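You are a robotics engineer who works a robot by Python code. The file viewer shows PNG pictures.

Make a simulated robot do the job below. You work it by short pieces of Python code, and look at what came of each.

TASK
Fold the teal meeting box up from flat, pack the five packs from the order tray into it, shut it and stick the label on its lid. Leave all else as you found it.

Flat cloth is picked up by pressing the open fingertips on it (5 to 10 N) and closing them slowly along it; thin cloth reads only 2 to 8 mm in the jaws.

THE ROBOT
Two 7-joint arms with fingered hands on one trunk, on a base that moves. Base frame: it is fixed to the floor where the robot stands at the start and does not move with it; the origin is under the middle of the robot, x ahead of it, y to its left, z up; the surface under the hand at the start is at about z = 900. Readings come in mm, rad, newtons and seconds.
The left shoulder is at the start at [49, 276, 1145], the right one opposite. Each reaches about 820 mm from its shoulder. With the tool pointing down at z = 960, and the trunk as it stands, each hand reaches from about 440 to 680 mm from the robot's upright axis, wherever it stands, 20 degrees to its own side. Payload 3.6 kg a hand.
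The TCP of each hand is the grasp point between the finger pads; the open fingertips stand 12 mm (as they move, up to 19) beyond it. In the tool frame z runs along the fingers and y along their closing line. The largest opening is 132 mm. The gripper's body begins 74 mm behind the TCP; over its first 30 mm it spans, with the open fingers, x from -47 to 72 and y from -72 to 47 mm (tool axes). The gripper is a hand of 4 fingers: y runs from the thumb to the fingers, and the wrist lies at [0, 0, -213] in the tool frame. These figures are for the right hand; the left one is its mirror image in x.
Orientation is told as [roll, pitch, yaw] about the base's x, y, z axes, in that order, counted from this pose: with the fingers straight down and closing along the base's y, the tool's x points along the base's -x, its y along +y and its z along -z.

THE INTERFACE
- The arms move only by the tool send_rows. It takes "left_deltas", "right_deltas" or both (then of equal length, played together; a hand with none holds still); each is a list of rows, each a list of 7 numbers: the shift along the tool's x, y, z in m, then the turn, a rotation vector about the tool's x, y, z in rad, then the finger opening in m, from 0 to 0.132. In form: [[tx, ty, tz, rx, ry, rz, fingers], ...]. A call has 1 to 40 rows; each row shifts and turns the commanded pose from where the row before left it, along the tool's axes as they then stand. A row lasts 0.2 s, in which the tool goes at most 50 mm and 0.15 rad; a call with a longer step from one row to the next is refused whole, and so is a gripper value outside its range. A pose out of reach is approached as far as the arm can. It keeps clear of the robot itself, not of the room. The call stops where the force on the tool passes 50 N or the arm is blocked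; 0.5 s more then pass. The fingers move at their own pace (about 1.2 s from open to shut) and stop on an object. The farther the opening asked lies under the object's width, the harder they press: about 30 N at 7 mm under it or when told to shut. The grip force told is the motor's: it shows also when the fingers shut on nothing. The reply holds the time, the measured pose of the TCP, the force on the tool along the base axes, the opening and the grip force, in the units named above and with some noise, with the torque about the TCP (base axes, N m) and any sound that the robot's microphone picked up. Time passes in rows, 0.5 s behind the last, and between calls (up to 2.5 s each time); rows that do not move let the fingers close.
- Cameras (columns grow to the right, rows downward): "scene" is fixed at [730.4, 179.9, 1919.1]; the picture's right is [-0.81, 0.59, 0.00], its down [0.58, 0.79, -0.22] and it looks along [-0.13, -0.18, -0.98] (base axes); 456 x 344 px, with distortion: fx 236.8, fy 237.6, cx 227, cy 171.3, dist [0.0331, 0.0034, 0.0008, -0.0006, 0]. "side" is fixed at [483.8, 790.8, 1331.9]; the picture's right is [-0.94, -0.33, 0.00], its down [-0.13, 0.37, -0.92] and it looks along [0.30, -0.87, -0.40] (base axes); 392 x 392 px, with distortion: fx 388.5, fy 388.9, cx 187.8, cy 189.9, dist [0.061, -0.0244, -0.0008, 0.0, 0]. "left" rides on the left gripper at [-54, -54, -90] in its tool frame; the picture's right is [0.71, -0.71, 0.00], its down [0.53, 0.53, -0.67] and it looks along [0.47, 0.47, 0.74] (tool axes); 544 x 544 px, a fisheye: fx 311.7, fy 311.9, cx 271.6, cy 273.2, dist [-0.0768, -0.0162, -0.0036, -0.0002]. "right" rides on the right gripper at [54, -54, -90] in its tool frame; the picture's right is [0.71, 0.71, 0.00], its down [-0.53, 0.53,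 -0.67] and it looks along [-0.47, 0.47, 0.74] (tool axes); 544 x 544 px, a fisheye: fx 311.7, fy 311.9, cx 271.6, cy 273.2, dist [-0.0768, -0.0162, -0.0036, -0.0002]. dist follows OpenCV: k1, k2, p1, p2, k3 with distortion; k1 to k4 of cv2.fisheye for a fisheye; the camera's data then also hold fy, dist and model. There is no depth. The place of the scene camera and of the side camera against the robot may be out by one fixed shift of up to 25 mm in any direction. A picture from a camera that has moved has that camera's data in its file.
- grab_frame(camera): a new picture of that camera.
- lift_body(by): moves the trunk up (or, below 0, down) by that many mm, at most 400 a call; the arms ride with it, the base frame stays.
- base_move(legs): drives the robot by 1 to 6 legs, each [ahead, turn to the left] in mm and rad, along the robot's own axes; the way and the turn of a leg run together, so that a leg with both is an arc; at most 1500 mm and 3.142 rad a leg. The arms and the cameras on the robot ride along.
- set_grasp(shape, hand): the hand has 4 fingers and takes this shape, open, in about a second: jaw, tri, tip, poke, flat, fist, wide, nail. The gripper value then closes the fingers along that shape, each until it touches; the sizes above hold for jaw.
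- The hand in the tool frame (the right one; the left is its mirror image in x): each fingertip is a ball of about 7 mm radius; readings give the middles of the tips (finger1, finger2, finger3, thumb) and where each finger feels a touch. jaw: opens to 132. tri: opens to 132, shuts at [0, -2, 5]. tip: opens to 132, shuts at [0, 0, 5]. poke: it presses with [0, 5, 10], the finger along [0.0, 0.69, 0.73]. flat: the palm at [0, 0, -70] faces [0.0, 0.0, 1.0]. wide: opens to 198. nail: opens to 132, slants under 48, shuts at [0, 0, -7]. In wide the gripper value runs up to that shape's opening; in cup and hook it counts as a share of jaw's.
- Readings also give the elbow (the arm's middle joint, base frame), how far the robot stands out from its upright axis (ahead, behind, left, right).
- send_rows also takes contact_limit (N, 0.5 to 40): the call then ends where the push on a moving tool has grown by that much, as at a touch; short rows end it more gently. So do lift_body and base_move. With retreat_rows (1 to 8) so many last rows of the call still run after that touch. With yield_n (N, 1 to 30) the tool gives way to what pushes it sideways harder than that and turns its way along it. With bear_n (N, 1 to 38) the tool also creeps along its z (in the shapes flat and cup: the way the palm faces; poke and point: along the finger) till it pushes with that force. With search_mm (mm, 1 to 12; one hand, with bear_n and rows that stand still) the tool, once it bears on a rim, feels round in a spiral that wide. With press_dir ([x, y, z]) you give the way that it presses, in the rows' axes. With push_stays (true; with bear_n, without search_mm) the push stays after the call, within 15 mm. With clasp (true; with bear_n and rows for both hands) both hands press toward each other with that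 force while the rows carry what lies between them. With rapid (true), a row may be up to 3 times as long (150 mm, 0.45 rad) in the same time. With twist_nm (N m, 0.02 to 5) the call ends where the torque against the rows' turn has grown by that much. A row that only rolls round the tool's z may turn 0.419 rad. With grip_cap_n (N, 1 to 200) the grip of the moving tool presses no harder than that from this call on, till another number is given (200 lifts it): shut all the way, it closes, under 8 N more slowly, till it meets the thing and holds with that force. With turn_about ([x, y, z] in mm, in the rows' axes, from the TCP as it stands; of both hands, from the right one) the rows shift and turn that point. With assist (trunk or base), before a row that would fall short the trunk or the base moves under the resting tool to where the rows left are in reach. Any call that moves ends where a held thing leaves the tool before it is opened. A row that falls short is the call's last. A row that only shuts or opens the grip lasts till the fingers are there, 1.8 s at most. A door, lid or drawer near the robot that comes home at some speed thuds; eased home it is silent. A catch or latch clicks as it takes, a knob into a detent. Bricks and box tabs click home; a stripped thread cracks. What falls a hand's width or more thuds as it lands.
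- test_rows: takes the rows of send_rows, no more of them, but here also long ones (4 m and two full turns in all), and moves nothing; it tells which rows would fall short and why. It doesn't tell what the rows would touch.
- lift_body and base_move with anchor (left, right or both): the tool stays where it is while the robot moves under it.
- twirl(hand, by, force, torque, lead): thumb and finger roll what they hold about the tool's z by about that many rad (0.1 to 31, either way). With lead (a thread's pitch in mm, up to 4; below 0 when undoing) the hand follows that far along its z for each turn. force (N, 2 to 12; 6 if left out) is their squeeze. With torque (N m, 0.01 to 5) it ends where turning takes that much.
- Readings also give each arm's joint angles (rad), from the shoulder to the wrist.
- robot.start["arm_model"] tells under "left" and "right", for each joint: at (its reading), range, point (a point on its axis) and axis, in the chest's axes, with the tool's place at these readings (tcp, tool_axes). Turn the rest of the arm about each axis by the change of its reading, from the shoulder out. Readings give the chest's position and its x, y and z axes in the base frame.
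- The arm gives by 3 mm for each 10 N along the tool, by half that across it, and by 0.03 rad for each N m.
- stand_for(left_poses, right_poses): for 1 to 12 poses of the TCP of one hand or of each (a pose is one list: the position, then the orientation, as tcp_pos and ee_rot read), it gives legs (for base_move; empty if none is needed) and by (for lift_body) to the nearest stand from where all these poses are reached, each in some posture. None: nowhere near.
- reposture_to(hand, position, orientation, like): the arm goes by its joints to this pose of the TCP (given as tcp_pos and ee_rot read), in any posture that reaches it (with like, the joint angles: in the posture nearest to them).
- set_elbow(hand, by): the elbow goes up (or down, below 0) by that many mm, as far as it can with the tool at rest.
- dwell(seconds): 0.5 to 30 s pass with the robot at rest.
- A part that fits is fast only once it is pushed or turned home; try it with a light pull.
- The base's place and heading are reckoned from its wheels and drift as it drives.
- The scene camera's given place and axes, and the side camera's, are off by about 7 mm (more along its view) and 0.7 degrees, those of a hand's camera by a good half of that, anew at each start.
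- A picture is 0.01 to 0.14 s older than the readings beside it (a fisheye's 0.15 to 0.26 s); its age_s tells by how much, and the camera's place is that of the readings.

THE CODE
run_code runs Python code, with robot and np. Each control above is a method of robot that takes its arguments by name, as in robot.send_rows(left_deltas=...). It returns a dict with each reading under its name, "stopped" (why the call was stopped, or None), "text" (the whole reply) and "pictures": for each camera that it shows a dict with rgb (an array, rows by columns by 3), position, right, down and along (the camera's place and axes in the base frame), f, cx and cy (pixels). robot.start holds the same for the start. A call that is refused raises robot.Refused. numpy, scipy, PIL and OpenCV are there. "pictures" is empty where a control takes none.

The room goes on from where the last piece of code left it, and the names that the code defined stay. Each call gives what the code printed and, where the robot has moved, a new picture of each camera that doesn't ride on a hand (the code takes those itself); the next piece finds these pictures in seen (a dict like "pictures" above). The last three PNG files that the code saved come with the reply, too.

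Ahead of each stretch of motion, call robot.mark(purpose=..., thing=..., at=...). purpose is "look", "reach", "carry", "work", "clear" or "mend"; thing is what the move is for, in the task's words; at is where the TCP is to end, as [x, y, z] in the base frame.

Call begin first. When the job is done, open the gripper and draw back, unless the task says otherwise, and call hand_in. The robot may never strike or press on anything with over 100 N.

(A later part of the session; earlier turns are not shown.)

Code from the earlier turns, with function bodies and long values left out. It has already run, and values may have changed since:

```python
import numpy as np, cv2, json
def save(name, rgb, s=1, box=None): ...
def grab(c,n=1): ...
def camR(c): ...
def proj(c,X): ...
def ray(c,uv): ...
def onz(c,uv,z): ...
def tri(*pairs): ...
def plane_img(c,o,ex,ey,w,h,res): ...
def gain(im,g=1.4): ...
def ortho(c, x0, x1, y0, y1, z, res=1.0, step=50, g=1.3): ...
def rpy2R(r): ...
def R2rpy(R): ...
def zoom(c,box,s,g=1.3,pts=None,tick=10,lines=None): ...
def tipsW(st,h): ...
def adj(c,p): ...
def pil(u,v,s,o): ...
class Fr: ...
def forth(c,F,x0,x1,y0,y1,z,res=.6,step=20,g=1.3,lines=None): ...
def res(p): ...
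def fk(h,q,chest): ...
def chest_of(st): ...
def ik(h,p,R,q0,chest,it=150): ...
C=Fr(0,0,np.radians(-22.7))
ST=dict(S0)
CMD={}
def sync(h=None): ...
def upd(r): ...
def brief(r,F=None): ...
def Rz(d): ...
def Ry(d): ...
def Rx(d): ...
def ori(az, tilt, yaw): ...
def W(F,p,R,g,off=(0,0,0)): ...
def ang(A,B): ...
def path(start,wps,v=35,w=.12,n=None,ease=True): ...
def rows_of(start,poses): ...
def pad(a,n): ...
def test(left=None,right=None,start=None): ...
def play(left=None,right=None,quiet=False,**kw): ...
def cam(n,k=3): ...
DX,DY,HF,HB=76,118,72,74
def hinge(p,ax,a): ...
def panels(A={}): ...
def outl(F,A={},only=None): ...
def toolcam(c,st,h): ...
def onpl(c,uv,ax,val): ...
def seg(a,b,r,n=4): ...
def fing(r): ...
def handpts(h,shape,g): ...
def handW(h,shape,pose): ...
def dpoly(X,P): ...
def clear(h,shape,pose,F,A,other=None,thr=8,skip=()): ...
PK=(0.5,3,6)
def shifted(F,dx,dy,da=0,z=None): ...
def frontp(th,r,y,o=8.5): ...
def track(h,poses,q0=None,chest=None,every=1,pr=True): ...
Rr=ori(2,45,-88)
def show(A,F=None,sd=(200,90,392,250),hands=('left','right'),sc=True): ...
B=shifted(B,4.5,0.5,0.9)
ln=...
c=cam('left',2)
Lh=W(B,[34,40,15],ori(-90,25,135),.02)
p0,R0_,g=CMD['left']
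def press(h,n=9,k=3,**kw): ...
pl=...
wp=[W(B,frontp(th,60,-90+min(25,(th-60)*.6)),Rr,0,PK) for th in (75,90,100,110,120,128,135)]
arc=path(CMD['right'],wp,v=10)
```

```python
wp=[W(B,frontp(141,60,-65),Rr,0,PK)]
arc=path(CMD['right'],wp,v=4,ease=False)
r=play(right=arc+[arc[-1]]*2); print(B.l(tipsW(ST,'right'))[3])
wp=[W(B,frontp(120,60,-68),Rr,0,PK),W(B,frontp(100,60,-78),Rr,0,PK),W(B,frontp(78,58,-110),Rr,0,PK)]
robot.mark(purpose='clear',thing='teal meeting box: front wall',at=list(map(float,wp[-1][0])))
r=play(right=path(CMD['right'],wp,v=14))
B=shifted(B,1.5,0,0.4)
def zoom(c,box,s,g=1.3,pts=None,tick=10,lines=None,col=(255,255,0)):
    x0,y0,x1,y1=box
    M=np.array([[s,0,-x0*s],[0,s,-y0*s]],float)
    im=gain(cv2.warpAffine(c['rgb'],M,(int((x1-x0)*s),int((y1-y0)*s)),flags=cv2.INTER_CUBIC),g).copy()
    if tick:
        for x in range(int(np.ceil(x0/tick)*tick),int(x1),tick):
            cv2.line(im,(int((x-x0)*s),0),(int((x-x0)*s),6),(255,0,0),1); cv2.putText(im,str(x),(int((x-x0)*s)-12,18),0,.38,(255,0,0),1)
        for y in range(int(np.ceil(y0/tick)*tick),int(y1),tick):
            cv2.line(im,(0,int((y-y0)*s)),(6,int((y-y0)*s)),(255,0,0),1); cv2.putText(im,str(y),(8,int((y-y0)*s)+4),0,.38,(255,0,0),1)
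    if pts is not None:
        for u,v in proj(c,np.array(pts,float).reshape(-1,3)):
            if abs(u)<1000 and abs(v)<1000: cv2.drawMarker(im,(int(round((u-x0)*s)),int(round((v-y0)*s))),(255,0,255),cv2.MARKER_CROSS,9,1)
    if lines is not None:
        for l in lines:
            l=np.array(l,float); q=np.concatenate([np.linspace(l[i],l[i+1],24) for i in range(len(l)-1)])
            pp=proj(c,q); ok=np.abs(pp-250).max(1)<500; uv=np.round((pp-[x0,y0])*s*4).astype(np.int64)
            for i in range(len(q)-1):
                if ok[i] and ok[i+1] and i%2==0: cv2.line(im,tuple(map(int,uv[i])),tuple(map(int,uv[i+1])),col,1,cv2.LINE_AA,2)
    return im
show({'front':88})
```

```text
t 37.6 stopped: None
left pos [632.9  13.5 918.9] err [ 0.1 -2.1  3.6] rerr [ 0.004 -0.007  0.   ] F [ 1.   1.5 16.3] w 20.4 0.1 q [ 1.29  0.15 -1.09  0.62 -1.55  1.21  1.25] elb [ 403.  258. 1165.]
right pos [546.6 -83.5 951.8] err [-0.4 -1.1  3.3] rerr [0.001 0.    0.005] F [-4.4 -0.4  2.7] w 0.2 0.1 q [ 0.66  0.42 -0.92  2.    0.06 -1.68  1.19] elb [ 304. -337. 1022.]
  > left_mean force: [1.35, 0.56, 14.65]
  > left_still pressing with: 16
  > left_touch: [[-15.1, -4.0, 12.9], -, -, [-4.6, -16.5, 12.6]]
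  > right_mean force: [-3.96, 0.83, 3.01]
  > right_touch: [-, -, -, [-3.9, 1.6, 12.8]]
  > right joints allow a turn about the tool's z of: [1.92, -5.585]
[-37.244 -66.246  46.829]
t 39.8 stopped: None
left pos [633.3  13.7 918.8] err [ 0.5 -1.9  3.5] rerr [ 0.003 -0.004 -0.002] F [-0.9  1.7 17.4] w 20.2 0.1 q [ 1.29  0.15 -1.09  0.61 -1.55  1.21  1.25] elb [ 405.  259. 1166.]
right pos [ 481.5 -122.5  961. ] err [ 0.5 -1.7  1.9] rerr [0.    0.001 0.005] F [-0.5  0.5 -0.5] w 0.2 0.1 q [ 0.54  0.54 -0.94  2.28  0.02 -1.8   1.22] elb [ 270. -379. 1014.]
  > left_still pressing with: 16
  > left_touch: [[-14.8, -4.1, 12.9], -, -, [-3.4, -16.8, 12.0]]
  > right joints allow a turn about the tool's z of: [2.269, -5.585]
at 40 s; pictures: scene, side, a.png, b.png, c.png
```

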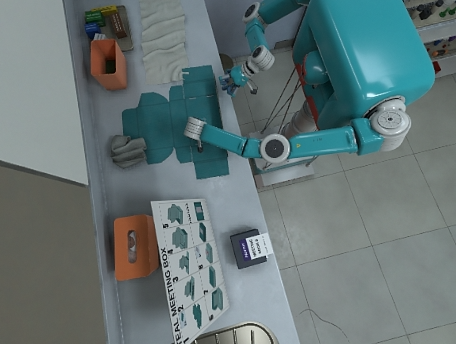

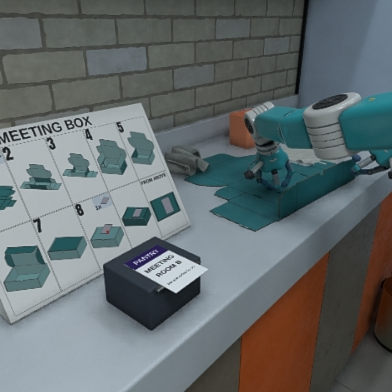

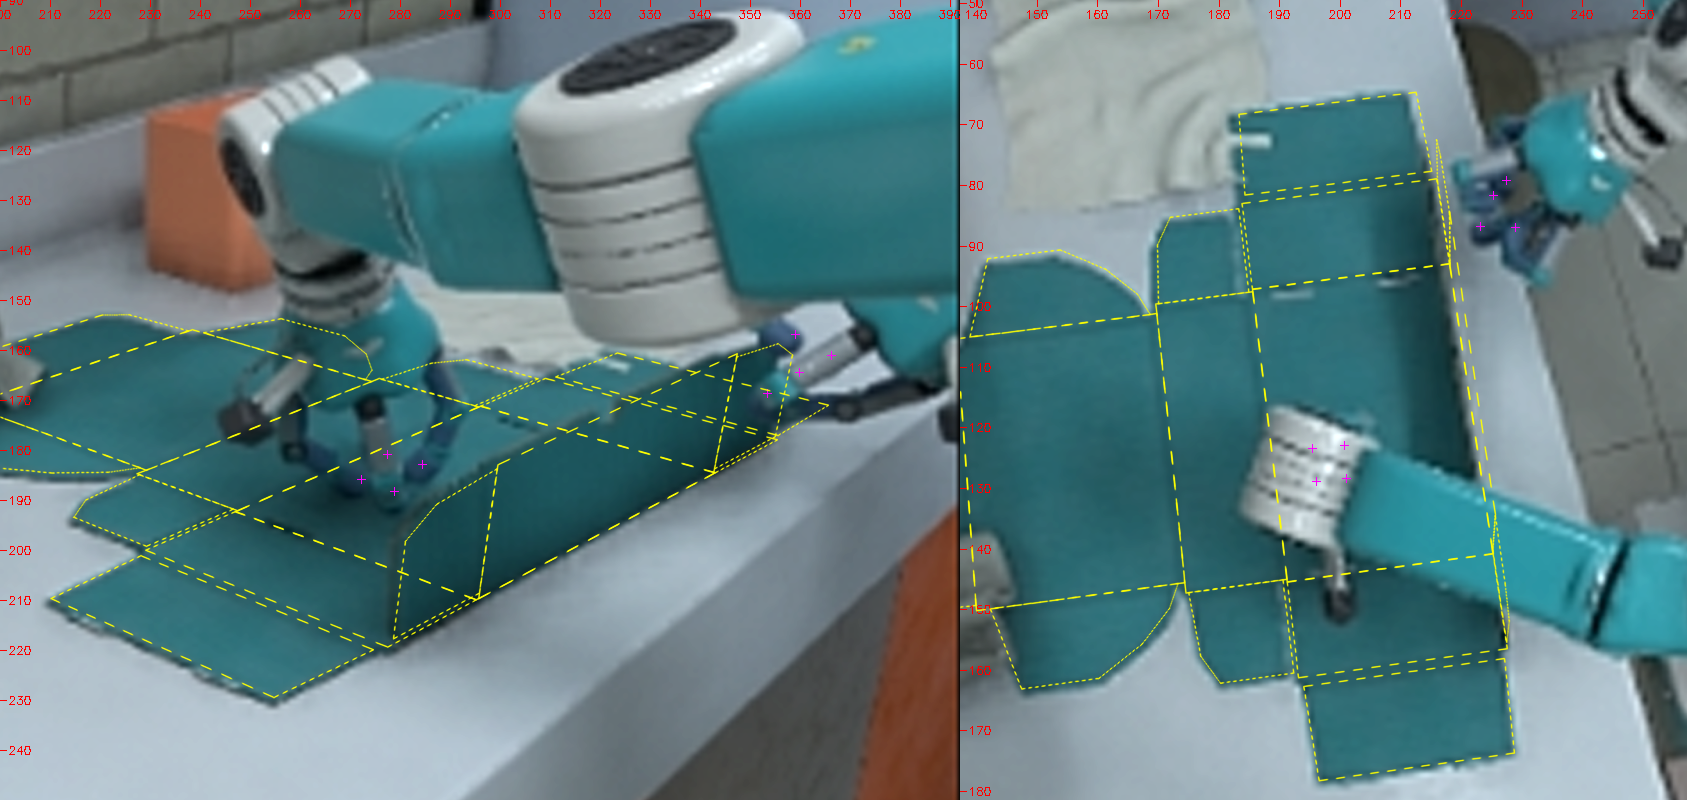

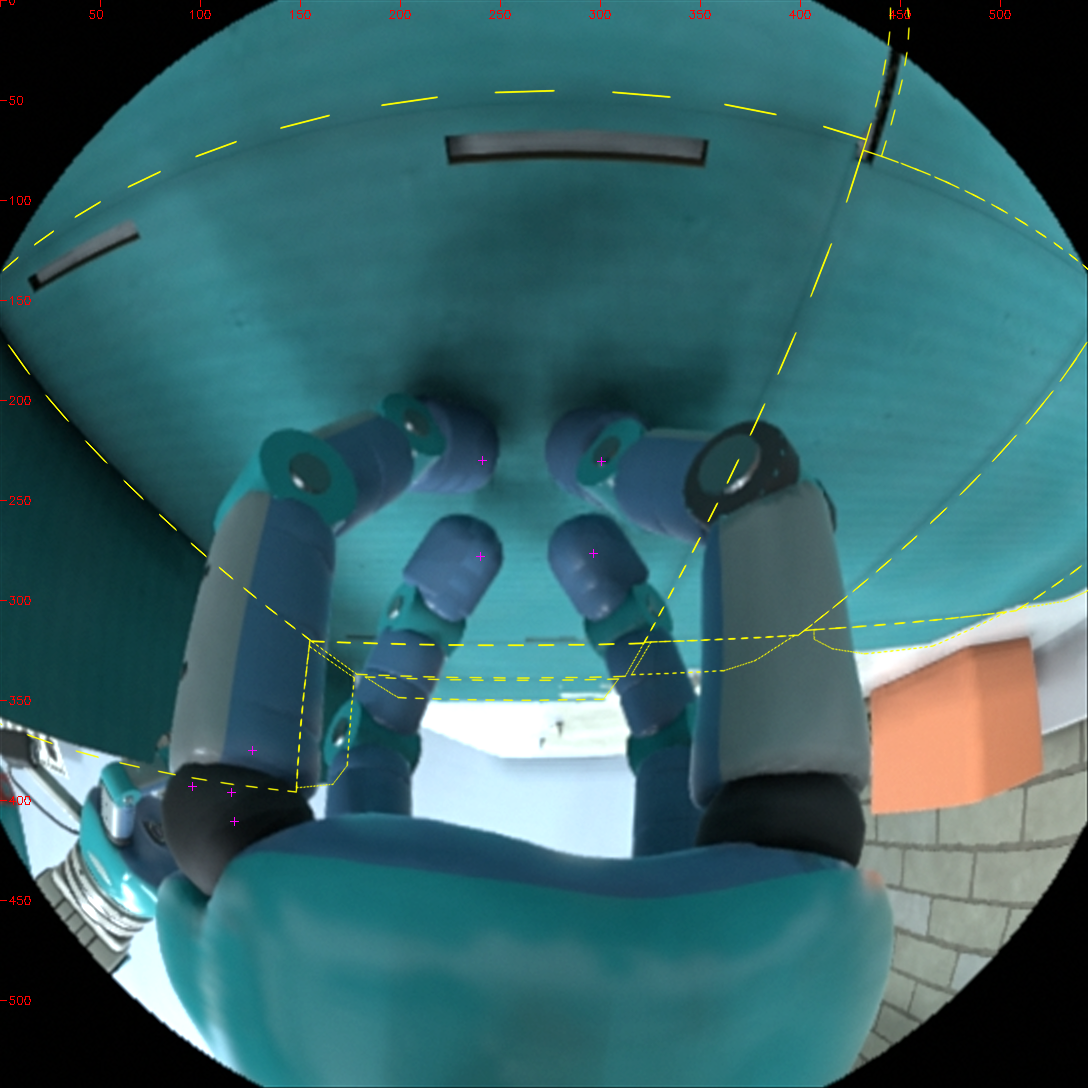

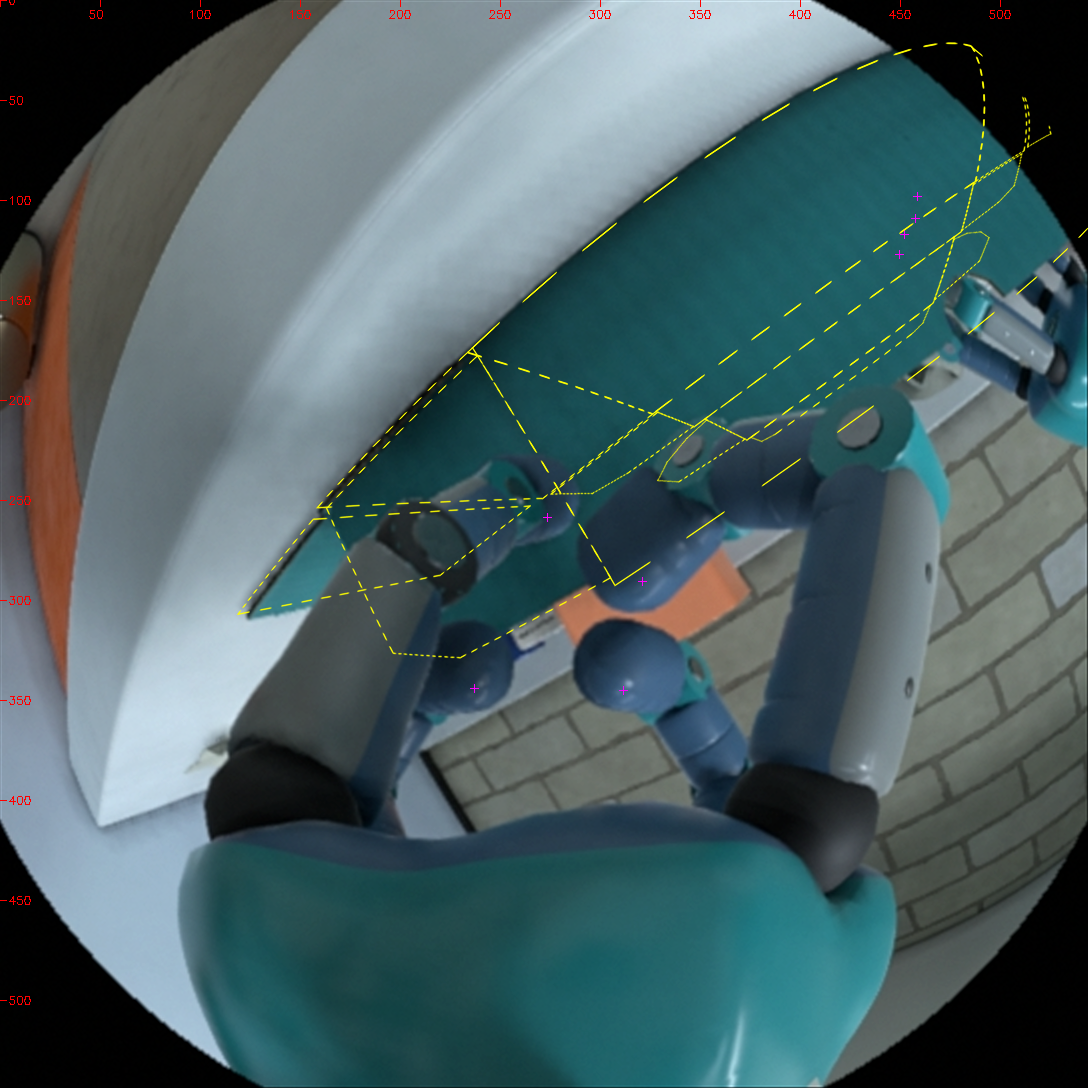

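```python
def pframe(A,k):
    P=panels(A)[k]; n=np.cross(P[1]-P[0],P[2]-P[1]); return P,n/np.linalg.norm(n)
def touch(h,shape,g,R,F,A,k,pt,n):
    # put the snout (tool 0,0,5) on the line pt+s*n (local) so that the hand just touches panel k
    P,l=handpts(h,shape,g); X=(P[:,:3]-[0,0,5])@R.T; pg=panels(A)[k]
    for s in np.arange(60,-1,-.5):
        d=dpoly(X+pt+s*n,pg)-P[:,3]-1.2
        if d.min()<=0: break
    return W(F,pt+s*n,R,g,(0,0,5)),str(l[d.argmin()]),s
def flex(h,shape,pose,F,A,k,key,rng):
    P,l=handW(h,shape,pose); X=F.l(P[:,:3]); last=rng[0]
    for a in rng:
        if (dpoly(X,panels({**A,key:a})[k])-P[:,3]-1.2).min()<0: return a
    return None
def backp(th,r,y): t=np.radians(th); return np.array([DX+r*np.cos(t),y,r*np.sin(t)]),np.array([np.sin(t),0,-np.cos(t)])
BP=Fr(*C.w([500,-22,0])[:2],C.a,902)
A0={'front':93}
for az,tl,yaw in((100,62,-35),(100,62,145),(110,62,-25),(110,55,-25),(105,65,-75)):
    print(az,tl,yaw); R_=ori(az,tl,yaw); ps_=[]
    for th in(35,50,70,90,110,133):
        A={**A0,'back':th}; pt,n=backp(th,56,-102); ps,lb,s=touch('right','jaw',0,R_,BP,A,'back',pt,n); ps_.append(ps)
        print('  ',th,lb,s,'ear',flex('right','jaw',ps,BP,A,'ebR','ebR',range(110,-1,-5)),clear('right','jaw',ps,BP,A,skip=('back','ebR')))
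    pp=path(CMD['right'],[ps_[0]]+ps_[1:],v=50,w=.25); q,wv=track('right',pp,pr=False); print('  ik',q.round(2),round(wv,2))
print('holder')
for az,tl,x,y in((-85,65,-10,70),(-80,55,-10,60),(-60,45,-5,50),(-75,60,-15,65),(0,25,5,0),(-45,40,0,30)):
  for dy in(0,90,-90):
    R_=ori(az,tl,az+45+dy); P,l=handpts('left','jaw',0); z=-((P[:,:3]@R_.T)[:,2]-P[:,3]).min(); ps=W(BP,[x,y,z],R_,0)
    A={**A0,'back':133}
    print(az,tl,x,y,dy,'lid',flex('left','jaw',ps,BP,A,'lid','lid',range(-80,1,4)),'wing',flex('left','jaw',ps,BP,A,'wL','wL',range(-80,1,4)),clear('left','jaw',ps,BP,A,thr=4,skip=('lid','wL','floor')))
```

```text
100 62 -35
   35 f0 33.0 ear 110 {'wR': (-6, 'f1'), 'counter': (-4, 'tip2')}
   50 f0 30.5 ear 110 {'wR': (-7, 'body')}
   70 f0 23.0 ear 25 {'lid': (6, 'f0'), 'wR': (-4, 'f0')}
   90 f0 14.5 ear 10 {'lid': (4, 'f0'), 'wR': (-9, 'f0')}
   110 tip3 13.5 ear 10 {'lid': (7, 'f0'), 'wR': (2, 'f0')}
   133 tip3 14.0 ear 5 {}
  ik [ 0.71  0.69 -0.65  1.24  2.02 -1.33 -0.69] -1.06
100 62 145
   35 f2 33.0 ear 110 {'wR': (-6, 'f3'), 'counter': (-4, 'tip0')}
   50 f2 30.5 ear 110 {'wR': (-7, 'body')}
   70 f2 23.0 ear 25 {'lid': (6, 'f2'), 'wR': (-4, 'f2')}
   90 f2 14.5 ear 10 {'lid': (4, 'f2'), 'wR': (-9, 'f2')}
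   110 tip1 13.5 ear 10 {'lid': (7, 'f2'), 'wR': (2, 'f2')}
   133 tip1 14.0 ear 5 {}
  ik [ 0.61  0.47 -0.25  1.23  1.67 -1.59  2.53] -1.29
110 62 -25
   35 f0 27.5 ear 110 {'lid': (8, 'f1'), 'wR': (-9, 'body'), 'counter': (0, 'tip2')}
   50 f0 24.5 ear 110 {'lid': (7, 'f0'), 'wR': (-6, 'body')}
   70 f0 18.5 ear 30 {'lid': (6, 'f0'), 'wR': (-5, 'body')}
   90 tip0 13.5 ear None {'lid': (6, 'f0'), 'wR': (-6, 'f0')}
   110 tip3 13.0 ear 0 {'lid': (7, 'tip0'), 'wR': (6, 'f0')}
   133 tip3 14.0 ear None {}
  ik [ 0.83  0.62 -0.69  1.03  2.05 -1.52 -0.84] -3.57
110 55 -25
   35 f0 36.5 ear 110 {'wR': (-8, 'body'), 'counter': (-7, 'tip2')}
   50 f0 32.0 ear 110 {'lid': (7, 'f0'), 'wR': (-7, 'body')}
   70 f0 21.5 ear None {'lid': (5, 'f0'), 'wR': (-10, 'body')}
   90 tip0 13.5 ear None {'lid': (4, 'f0'), 'wR': (-7, 'f0')}
   110 tip3 13.0 ear None {'lid': (7, 'tip0'), 'wR': (5, 'f0')}
   133 tip3 13.5 ear None {}
  ik [ 2.95 -0.38 -0.99  0.05  1.75 -1.99 -2.98] -80.72
105 65 -75
   35 f0 30.0 ear 10 {'lid': (4, 'f0'), 'wR': (-7, 'f0'), 'counter': (-8, 'f2')}
   50 f0 20.5 ear 25 {'lid': (3, 'f0'), 'wR': (-9, 'f0')}
   70 tip3 14.5 ear 40 {'lid': (5, 'f0'), 'wR': (-3, 'f0')}
   90 tip3 14.5 ear 30 {'wR': (4, 'cam')}
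   110 tip3 14.5 ear 10 {'wR': (-6, 'cam')}
   133 tip3 13.0 ear None {'lid': (7, 'tip3')}
  ik [ 2.95 -0.38 -0.28  0.05  2.05 -1.99 -2.98] -87.33
holder
-85 65 -10 70 0 lid -24 wing -80 {'ebL': (0, 'body'), 'outL': (3, 'f1'), 'counter': (2, 'tip1')}
-85 65 -10 70 90 lid None wing -16 {'ebL': (0, 'cam'), 'outL': (3, 'f0'), 'counter': (2, 'tip0')}
-85 65 -10 70 -90 lid None wing -16 {'efL': (-9, 'cam'), 'ebL': (0, 'body'), 'outL': (3, 'f2'), 'counter': (2, 'tip2')}
-80 55 -10 60 0 lid -28 wing -80 {'counter': (2, 'tip1')}
-80 55 -10 60 90 lid -16 wing -80 {'counter': (2, 'tip0')}
-80 55 -10 60 -90 lid -16 wing -80 {'efL': (-2, 'cam'), 'counter': (2, 'tip2')}
-60 45 -5 50 0 lid -32 wing -80 {'front': (-8, 'body'), 'efL': (-8, 'body'), 'counter': (2, 'tip1')}
-60 45 -5 50 90 lid -16 wing -80 {'front': (-8, 'body'), 'efL': (-8, 'body'), 'counter': (2, 'tip0')}
-60 45 -5 50 -90 lid -16 wing -80 {'front': (-8, 'body'), 'efL': (-8, 'body'), 'counter': (2, 'tip2')}
-75 60 -15 65 0 lid -20 wing -80 {'front': (0, 'body'), 'efL': (-8, 'body'), 'counter': (2, 'tip1')}
-75 60 -15 65 90 lid None wing -4 {'front': (0, 'body'), 'efL': (-8, 'body'), 'ebL': (-4, 'cam'), 'counter': (2, 'tip0')}
-75 60 -15 65 -90 lid None wing -4 {'front': (0, 'body'), 'efL': (-8, 'body'), 'counter': (2, 'tip2')}
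0 25 5 0 0 lid -64 wing None {'front': (0, 'body'), 'tuck': (-32, 'wrist'), 'counter': (2, 'tip1')}
0 25 5 0 90 lid -24 wing None {'front': (0, 'body'), 'tuck': (-32, 'wrist'), 'counter': (2, 'tip0')}
0 25 5 0 -90 lid -24 wing None {'front': (0, 'body'), 'tuck': (-32, 'wrist'), 'counter': (2, 'tip2')}
-45 40 0 30 0 lid -40 wing -80 {'front': (-8, 'body'), 'tuck': (-29, 'wrist'), 'counter': (2, 'tip1')}
-45 40 0 30 90 lid -12 wing -80 {'front': (-8, 'body'), 'tuck': (-29, 'wrist'), 'counter': (2, 'tip0')}
-45 40 0 30 -90 lid -12 wing -80 {'front': (-8, 'body'), 'tuck': (-29, 'wrist'), 'counter': (2, 'tip2')}
at 40 s; pictures: none, as the robot has not moved
```

```python
rng=np.random.default_rng(0)
PS=[panels({**A0,'back':th}) for th in(85,97,109,121,133)]
Pc,lc=handpts('left','jaw',0); out=[]
def pen(X,r,pg):
    return (dpoly(X,pg)-r-1.2).min()
for i in range(2500):
    az=rng.uniform(-110,-50); tl=rng.uniform(40,62); yaw=rng.uniform(-100,135); x=rng.uniform(-18,0); y=rng.uniform(50,70)
    R_=ori(az,tl,yaw); X=Pc[:,:3]@R_.T; low=X[:,2]-Pc[:,3]
    if not lc[low.argmin()].startswith('tip'): continue
    X=X+[x,y,-low.min()]
    if (X[:,2]-Pc[:,3])[np.isin(lc,['cam','body'])].min()<8: continue
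    f=min(pen(X,Pc[:,3],PS[0][k]) for k in('front','efL'))
    if f<1: continue
    # how deep the hand reaches into the swept space: first wall angle at which each part is touched
    first={}
    for k in('back','lid','wL','ebL','tuck'):
        first[k]=next((th for th,P in zip((85,97,109,121,133),PS) if pen(X,Pc[:,3],P[k])<0),145)
    out.append((min(first['back']-10,first['lid'],first['wL']+6,first['ebL']+6,first['tuck']),sum(first.values()),np.round([az,tl,yaw,x,y,f]),first))
out.sort(key=lambda o:(-o[0],-o[1]))
for o in out[:14]: print(o)
print()
for o in [o for o in out if o[2][2]>20][:10]: print(o)
```

```text
(135, 713, array([-74.,  60., -95.,  -3.,  66.,   3.]), {'back': 145, 'lid': 145, 'wL': 133, 'ebL': 145, 'tuck': 145})
(135, 713, array([-84.,  57., -94., -11.,  67.,  10.]), {'back': 145, 'lid': 145, 'wL': 133, 'ebL': 145, 'tuck': 145})
(133, 701, array([-72.,  51., -62.,  -6.,  56.,   1.]), {'back': 145, 'lid': 133, 'wL': 133, 'ebL': 145, 'tuck': 145})
(133, 701, array([-79.,  54., -97.,  -8.,  59.,   6.]), {'back': 145, 'lid': 133, 'wL': 133, 'ebL': 145, 'tuck': 145})
(133, 701, array([-76.,  58., -95.,  -5.,  54.,   4.]), {'back': 145, 'lid': 133, 'wL': 133, 'ebL': 145, 'tuck': 145})
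(133, 701, array([-73.,  58., -41.,  -1.,  62.,   4.]), {'back': 145, 'lid': 133, 'wL': 133, 'ebL': 145, 'tuck': 145})
(133, 701, array([-71.,  53., -53.,  -1.,  51.,   3.]), {'back': 145, 'lid': 133, 'wL': 133, 'ebL': 145, 'tuck': 145})
(133, 701, array([-78.,  57., -54.,  -4.,  54.,   8.]), {'back': 145, 'lid': 133, 'wL': 133, 'ebL': 145, 'tuck': 145})
(133, 701, array([-75.,  55., -49.,  -8.,  64.,   1.]), {'back': 145, 'lid': 133, 'wL': 133, 'ebL': 145, 'tuck': 145})
(133, 701, array([-71.,  57., -82.,  -1.,  57.,   2.]), {'back': 145, 'lid': 133, 'wL': 133, 'ebL': 145, 'tuck': 145})
(133, 701, array([-74.,  52., -80.,  -2.,  65.,   8.]), {'back': 145, 'lid': 133, 'wL': 133, 'ebL': 145, 'tuck': 145})
(133, 701, array([-78.,  56., -68.,  -8.,  52.,   4.]), {'back': 145, 'lid': 133, 'wL': 133, 'ebL': 145, 'tuck': 145})
(133, 701, array([-70.,  54., -42.,  -1.,  68.,   2.]), {'back': 145, 'lid': 133, 'wL': 133, 'ebL': 145, 'tuck': 145})
(133, 701, array([-89.,  55., -61., -17.,  65.,   9.]), {'back': 145, 'lid': 133, 'wL': 133, 'ebL': 145, 'tuck': 145})

(127, 689, array([-75.,  43., 119.,  -6.,  66.,   7.]), {'back': 145, 'lid': 133, 'wL': 121, 'ebL': 145, 'tuck': 145})
(127, 689, array([-68.,  44., 128.,  -6.,  61.,   1.]), {'back': 145, 'lid': 133, 'wL': 121, 'ebL': 145, 'tuck': 145})
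(127, 689, array([-67.,  44., 108.,  -2.,  65.,   4.]), {'back': 145, 'lid': 133, 'wL': 121, 'ebL': 145, 'tuck': 145})
(127, 689, array([-75.,  49., 110.,  -8.,  52.,   4.]), {'back': 145, 'lid': 133, 'wL': 121, 'ebL': 145, 'tuck': 145})
(127, 689, array([-76.,  45., 118.,  -3.,  66.,  10.]), {'back': 145, 'lid': 133, 'wL': 121, 'ebL': 145, 'tuck': 145})
(127, 689, array([-83.,  44., 119., -15.,  67.,   6.]), {'back': 145, 'lid': 133, 'wL': 121, 'ebL': 145, 'tuck': 145})
(127, 689, array([-70.,  47., 121.,  -2.,  51.,   5.]), {'back': 145, 'lid': 133, 'wL': 121, 'ebL': 145, 'tuck': 145})
(127, 689, array([-85.,  54.,  90., -16.,  70.,   5.]), {'back': 145, 'lid': 145, 'wL': 133, 'ebL': 121, 'tuck': 145})
(127, 689, array([-87.,  44., 124., -14.,  68.,  10.]), {'back': 145, 'lid': 133, 'wL': 121, 'ebL': 145, 'tuck': 145})
(127, 689, array([-77.,  56.,  92.,  -6.,  70.,   4.]), {'back': 145, 'lid': 145, 'wL': 133, 'ebL': 121, 'tuck': 145})
at 40 s; pictures: none, as the robot has not moved
```

```python
SN=(0,0,5)
def evalback(ps,A):
    P,l=handW('right','jaw',ps); X=BP.l(P[:,:3])
    for th in range(150,-20,-2):
        pn=panels({**A,'back':th}); d=np.minimum(dpoly(X,pn['back']),dpoly(X,pn['lid']))-P[:,3]-1.2
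        if d.min()<0: break
    A={**A,'back':th+2}
    return th,str(l[d.argmin()]),X[d.argmin()].round(),'ear',flex('right','jaw',ps,BP,A,'ebR','ebR',range(80,-1,-5)),'wing',flex('right','jaw',ps,BP,A,'wR','wR',range(60,-1,-5)),clear('right','jaw',ps,BP,A,skip=('back','lid','ebR','wR'))
sh=fk('right',ST['right_joint angles'],chest_of(ST))[2][1]
for yaw0 in(-135,-160):
  KP=[((122,-100,17),78,66),((126,-97,34),82,64),((112,-95,50),90,62),((90,-93,55),100,60),((68,-91,56),103,58),((46,-90,50),103,55)]
  pp=[]
  for p_,az,tl in KP:
    ps=W(BP,p_,ori(az,tl,az+yaw0),0,SN); pp.append(ps); print(p_,'sw %.0f'%np.linalg.norm(ps[0]-213*ps[1][:,2]-sh),evalback(ps,A0))
  w0=W(BP,(122,-235,30),ori(78,66,78+yaw0),0,SN)
  m=W(C,[520,-300,1010],ori(45,45,(-88+78+yaw0)/2),0)
  track('right',path(CMD['right'],[m,w0]+pp,v=50,w=.25),every=2)
```

```text
(122, -100, 17) sw 543 (72, 'f0', array([  99., -120.,   48.]), 'ear', 55, 'wing', None, {'counter': (7, 'tip2')})
(126, -97, 34) sw 549 (74, 'f0', array([ 104., -117.,   66.]), 'ear', 50, 'wing', None, {})
(112, -95, 50) sw 552 (78, 'f0', array([  97., -114.,   78.]), 'ear', 5, 'wing', 60, {})
(90, -93, 55) sw 558 (92, 'f0', array([  78., -114.,   83.]), 'ear', 5, 'wing', 30, {})
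(68, -91, 56) sw 542 (112, 'tip3', array([ 64., -95.,  52.]), 'ear', 0, 'wing', None, {})
(46, -90, 50) sw 519 (134, 'tip3', array([ 42., -94.,  46.]), 'ear', None, 'wing', None, {})
0 [ 483. -143.  969.] [ 0.51  0.62 -0.87  2.33  0.1  -1.75  1.18] marg 0.18 j4 err 0 0.00 sw 291 elb [ 260. -402. 1025.]
2 [ 499. -233. 1000.] [ 0.39  1.05 -0.55  2.37  0.62 -1.3   0.99] marg 0.15 j4 err 0 0.00 sw 282 elb [ 207. -509. 1104.]
4 [ 522. -300. 1008.] [ 0.29  1.35 -0.43  1.99  1.59 -0.75  0.14] marg 0.52 j4 err 0 0.00 sw 375 elb [ 165. -551. 1177.]
6 [ 588. -275.  955.] [ 0.5   0.89 -0.42  1.27  2.04 -1.16 -0.63] marg 0.82 j5 err 0 0.00 sw 518 elb [ 247. -475. 1084.]
8 [ 627. -209.  926.] [ 0.66  0.64 -0.44  0.95  2.   -1.24 -0.77] marg 0.77 j6 err 0 0.00 sw 560 elb [ 302. -407. 1065.]
10 [ 625. -124.  934.] [ 0.69  0.55 -0.5   1.07  1.88 -1.14 -0.61] marg 0.86 j6 err 0 0.00 sw 546 elb [ 314. -378. 1057.]
12 [ 563. -117.  960.] [ 0.78  0.61 -0.6   1.16  1.88 -1.44 -0.66] marg 0.57 j6 err 0 0.00 sw 534 elb [ 331. -386. 1083.]
13 [ 547. -116.  955.] [ 0.74  0.65 -0.62  1.28  1.86 -1.39 -0.59] marg 0.61 j6 err 0 0.00 sw 516 elb [ 320. -399. 1080.]
(122, -100, 17) sw 543 (66, 'f0', array([ 109., -119.,   54.]), 'ear', 65, 'wing', None, {'counter': (2, 'f2')})
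(126, -97, 34) sw 549 (66, 'f0', array([ 114., -116.,   72.]), 'ear', 30, 'wing', 20, {})
(112, -95, 50) sw 552 (76, 'f3', array([  96., -120.,   57.]), 'ear', 45, 'wing', 20, {})
(90, -93, 55) sw 558 (94, 'f3', array([  79., -120.,   63.]), 'ear', 25, 'wing', 40, {})
(68, -91, 56) sw 542 (112, 'tip3', array([ 62., -94.,  54.]), 'ear', 15, 'wing', 20, {})
(46, -90, 50) sw 519 (134, 'tip3', array([ 40., -93.,  48.]), 'ear', None, 'wing', None, {})
0 [ 483. -143.  969.] [ 0.51  0.62 -0.87  2.33  0.1  -1.74  1.19] marg 0.18 j4 err 0 0.00 sw 291 elb [ 259. -402. 1024.]
2 [ 499. -234. 1000.] [ 0.36  1.03 -0.52  2.37  0.61 -1.31  1.06] marg 0.15 j4 err 0 0.00 sw 281 elb [ 203. -506. 1096.]
4 [ 522. -300. 1009.] [ 0.25  1.29 -0.35  1.99  1.56 -0.82  0.38] marg 0.52 j4 err 0 0.00 sw 376 elb [ 163. -547. 1161.]
6 [ 587. -275.  956.] [ 0.49  0.88 -0.4   1.28  2.01 -1.17 -0.22] marg 0.83 j6 err 0 0.00 sw 516 elb [ 246. -474. 1082.]
8 [ 627. -210.  926.] [ 0.66  0.64 -0.43  0.95  1.98 -1.25 -0.33] marg 0.76 j6 err 0 0.00 sw 561 elb [ 302. -406. 1064.]
10 [ 625. -124.  933.] [ 0.69  0.54 -0.49  1.07  1.86 -1.15 -0.18] marg 0.86 j6 err 0 0.00 sw 546 elb [ 313. -377. 1055.]
12 [ 563. -117.  960.] [ 0.78  0.6  -0.59  1.16  1.88 -1.44 -0.22] marg 0.56 j6 err 0 0.00 sw 534 elb [ 331. -385. 1082.]
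13 [ 547. -116.  955.] [ 0.74  0.64 -0.61  1.28  1.85 -1.4  -0.16] marg 0.61 j6 err 0 0.00 sw 516 elb [ 319. -398. 1079.]
at 40 s; pictures: none, as the robot has not moved
```

```python
def relax(h,n):
    sync(h); p,R,g=CMD[h]; CMD[h]=(p-[0,0,.3*n],R,g)
relax('left',16); sync('right')
p0,R0_,g=CMD['left']
pl=path(CMD['left'],[(p0+[0,0,16],R0_,g),W(B,[8,36,36],ori(-90,8,135),.085),W(B,[-8,35,20],ori(0,0,135),.122)],v=12,w=.08)
m=W(C,[505,-300,1020],ori(45,42,-72),0)
p1,R1_,_=CMD['right']
pr=path(CMD['right'],[(p1+C.R@[-8,-40,14],R1_,0),m],v=30)
for ps in pr: print(clear('right','poke',ps,B,A0,thr=10),end='')
t=test(left=pl,right=pr)
if 'every row' in t['text']:
    robot.mark(purpose='reach',thing='teal meeting box: draw it to the counter edge',at=list(map(float,pl[-1][0])))
    play(left=pl,right=pr); upd(robot.set_grasp(shape='jaw',hand='right')); sync(); CMD['right']=CMD['right'][:2]+(.132,)
    print(B.l(tipsW(ST,'left')))
    show(A0)
```

```text
{}{}{}{}{}{}{}{}{}TEST 9 every row is in reach
left fingertips at the last pose, as now bent (base frame): [[546.0, -198.0, 914.0], [534.0, -219.0, 914.0], [555.0, -229.0, 914.0], [566.0, -209.0, 914.0]]
right fingertips at the last pose, as now bent (base frame): [[333.0, -460.0, 1044.0], [349.0, -482.0, 1049.0], [334.0, -497.0, 1032.0], [354.0, -470.0, 1014.0]]
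t 42.8 stopped: None
left pos [590.3  15.3 918.3] err [-1.3  1.2 -3.7] rerr [-0.002  0.004  0.007] F [-1.   0.3  0. ] w 122.3 0.1 q [ 1.4   0.09 -1.32  0.79 -1.73  1.4   1.65] elb [ 405.  230. 1185.]
right pos [ 504.3 -299.4 1019.1] err [-0.7  0.6 -0.9] rerr [ 0.002 -0.001 -0.   ] F [-0.1 -1.4 -0.1] w 0.2 0.0 q [ 0.23  1.35 -0.32  2.1   1.46 -0.86  0.3 ] elb [ 157. -553. 1179.]
  > left joints allow a turn about the tool's z of: [4.538, -1.396]
  > right joints allow a turn about the tool's z of: [2.793, -3.316]
[[-58.184  83.709  10.47 ]
 [-55.634 -12.017  10.967]
 [ 38.545 -10.894  10.033]
 [ 38.546  84.428  10.628]]
at 44 s; pictures: scene, side, a.png, b.png, c.png
```

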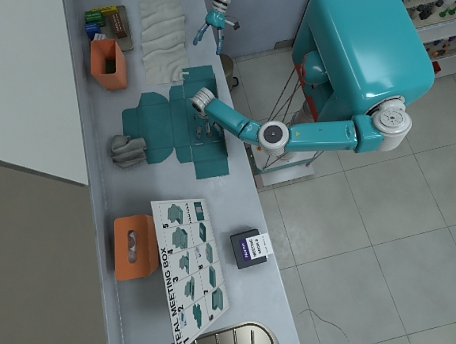

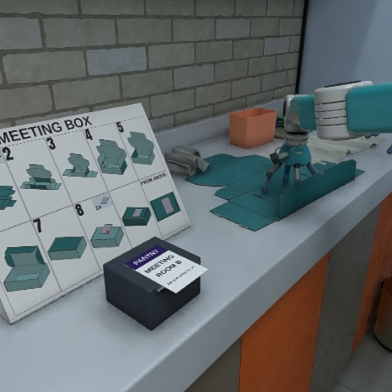

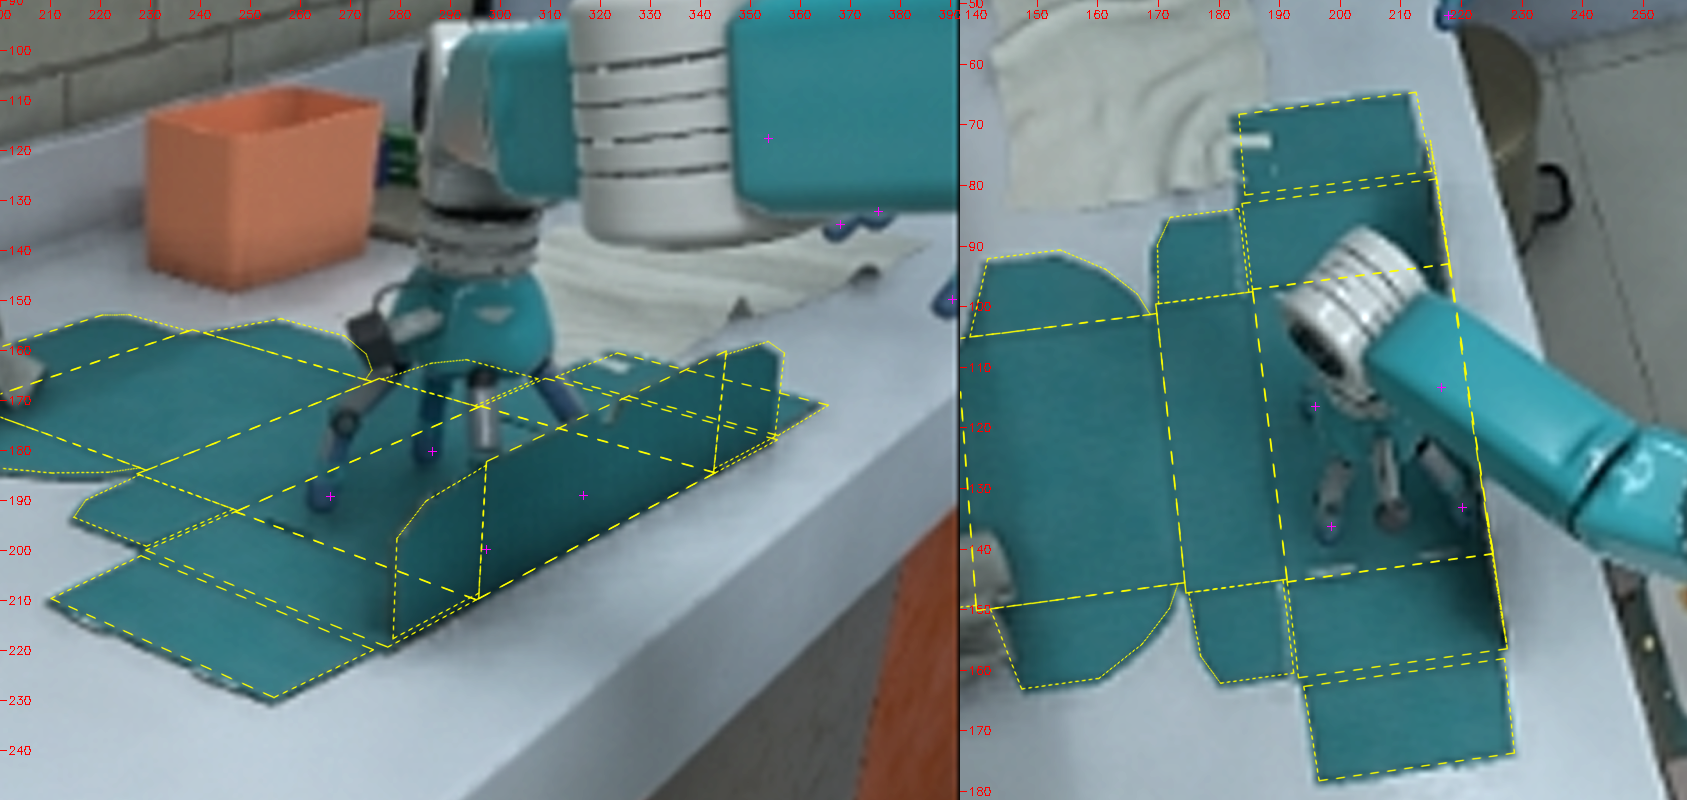

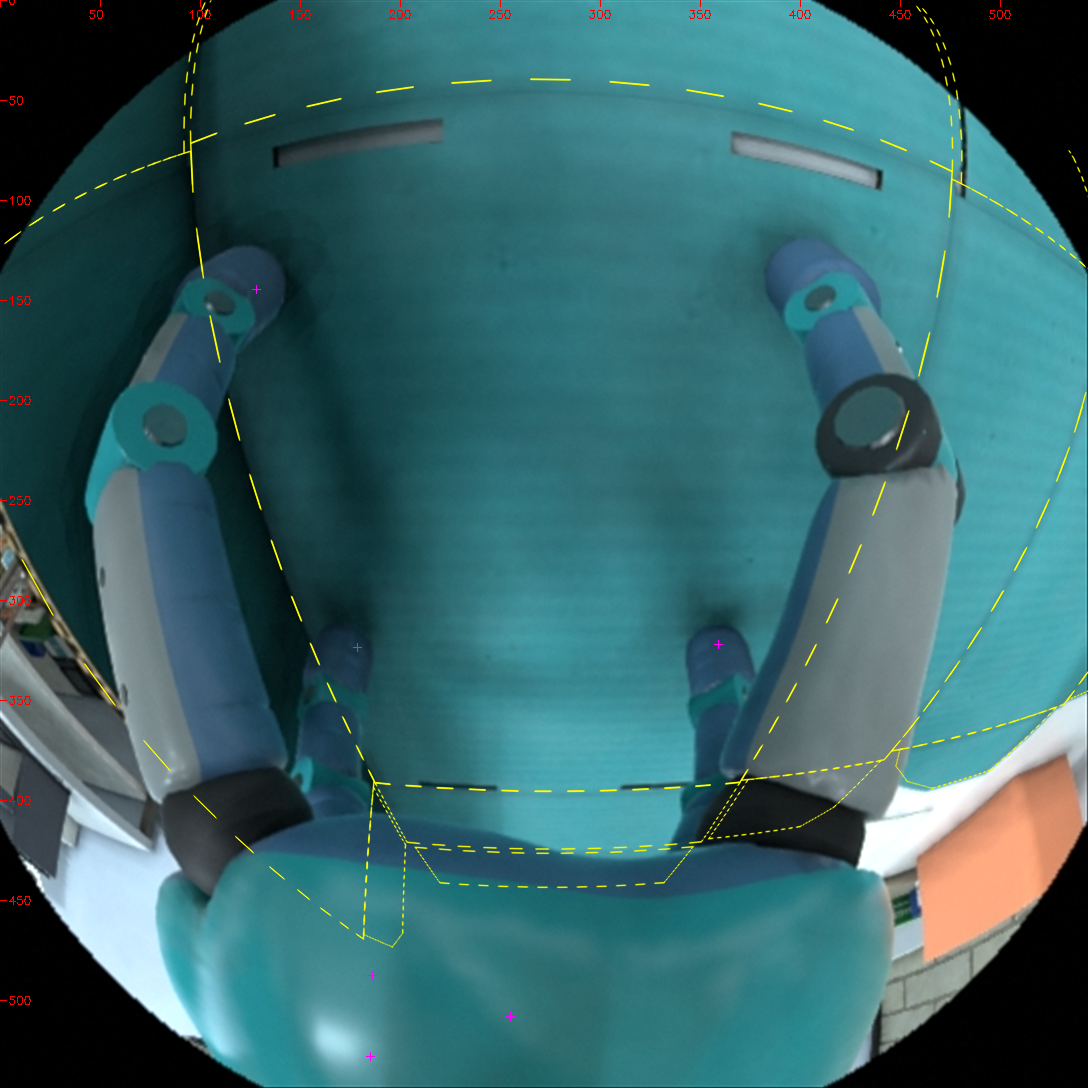

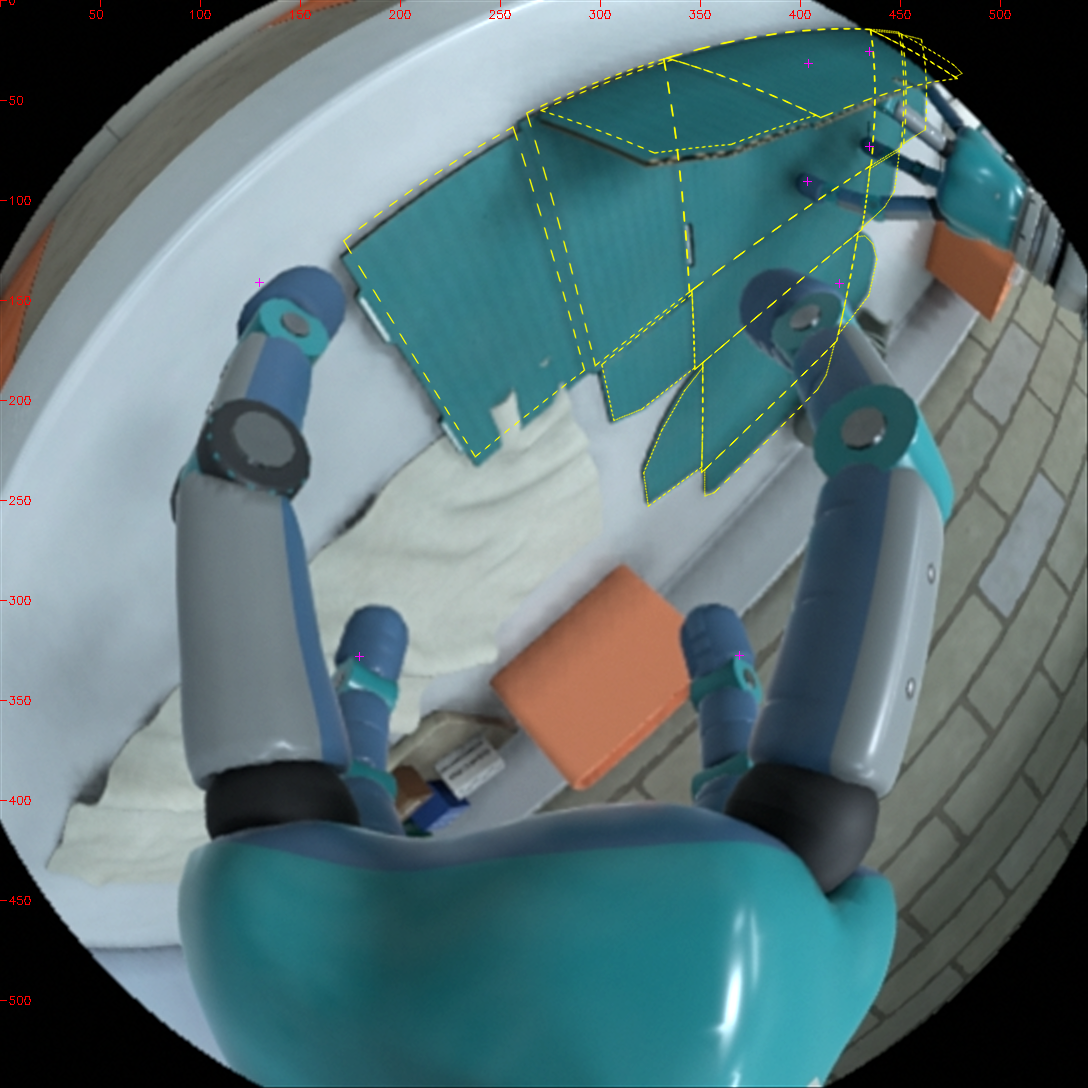

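```python
BP=Fr(*C.w([498,-24,0])[:2],C.a,902)
Rl=ori(0,0,135)
pl=path(CMD['left'],[W(B,[-19,35,14.5],Rl,.122),W(BP,[-19.5,35,14.5],Rl,.122)],v=10)
Rw=ori(70,64,-65)
pr=path(CMD['right'],[W(BP,[110,-262,85],ori(60,55,-68),.03,SN),W(BP,[182,-225,32],Rw,0,SN)],n=len(pl))
t=test(left=pl,right=pr)
if 'every row' in t['text']:
    robot.mark(purpose='carry',thing='teal meeting box: draw it to the counter edge',at=list(map(float,pl[-1][0])))
    play(left=pl,right=pr)
    B=BP; print(B.l(tipsW(ST,'left')),ST['right_fingertips'])
    show(A0)
```

```text
TEST 13 every row is in reach
left fingertips at the last pose, as now bent (base frame): [[420.0, -111.0, 912.0], [384.0, -199.0, 911.0], [471.0, -236.0, 911.0], [509.0, -149.0, 911.0]]
right fingertips at the last pose, as now bent (base frame): [[511.0, -442.0, 978.0], [585.0, -510.0, 977.0], [555.0, -542.0, 887.0], [481.0, -474.0, 887.0]]
t 46.8 stopped: None
left pos [477.6  11.4 919.4] err [-0.9  0.4  2.9] rerr [-0.001  0.    -0.004] F [0.3 0.1 0. ] w 122.3 0.0 q [ 1.32  0.27 -1.37  1.45 -1.82  1.44  2.22] elb [ 410.  291. 1176.]
right pos [ 679.1 -252.9  935.2] err [ 0.6  0.3 -1. ] rerr [-0.    -0.001 -0.002] F [ 0.5 -0.2  0.4] w 0.1 3.7 q [ 0.78  0.63 -0.39  0.7   1.94 -1.25 -0.79] elb [ 333. -395. 1091.]
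  > left joints allow a turn about the tool's z of: [5.236, -1.222]
  > right joints allow a turn about the tool's z of: [3.84, -2.094]
[[-68.786  83.589  11.432]
 [-67.331 -12.159  11.868]
 [ 26.857 -12.113  11.267]
 [ 27.946  83.203  11.932]] [[7.0, 0.4, 7.2], [0.2, 8.2, 7.0], [-7.6, 0.1, 6.6], [-0.1, -9.1, 5.4]]
at 47 s; pictures: scene, side, a.png, b.png, c.png
```

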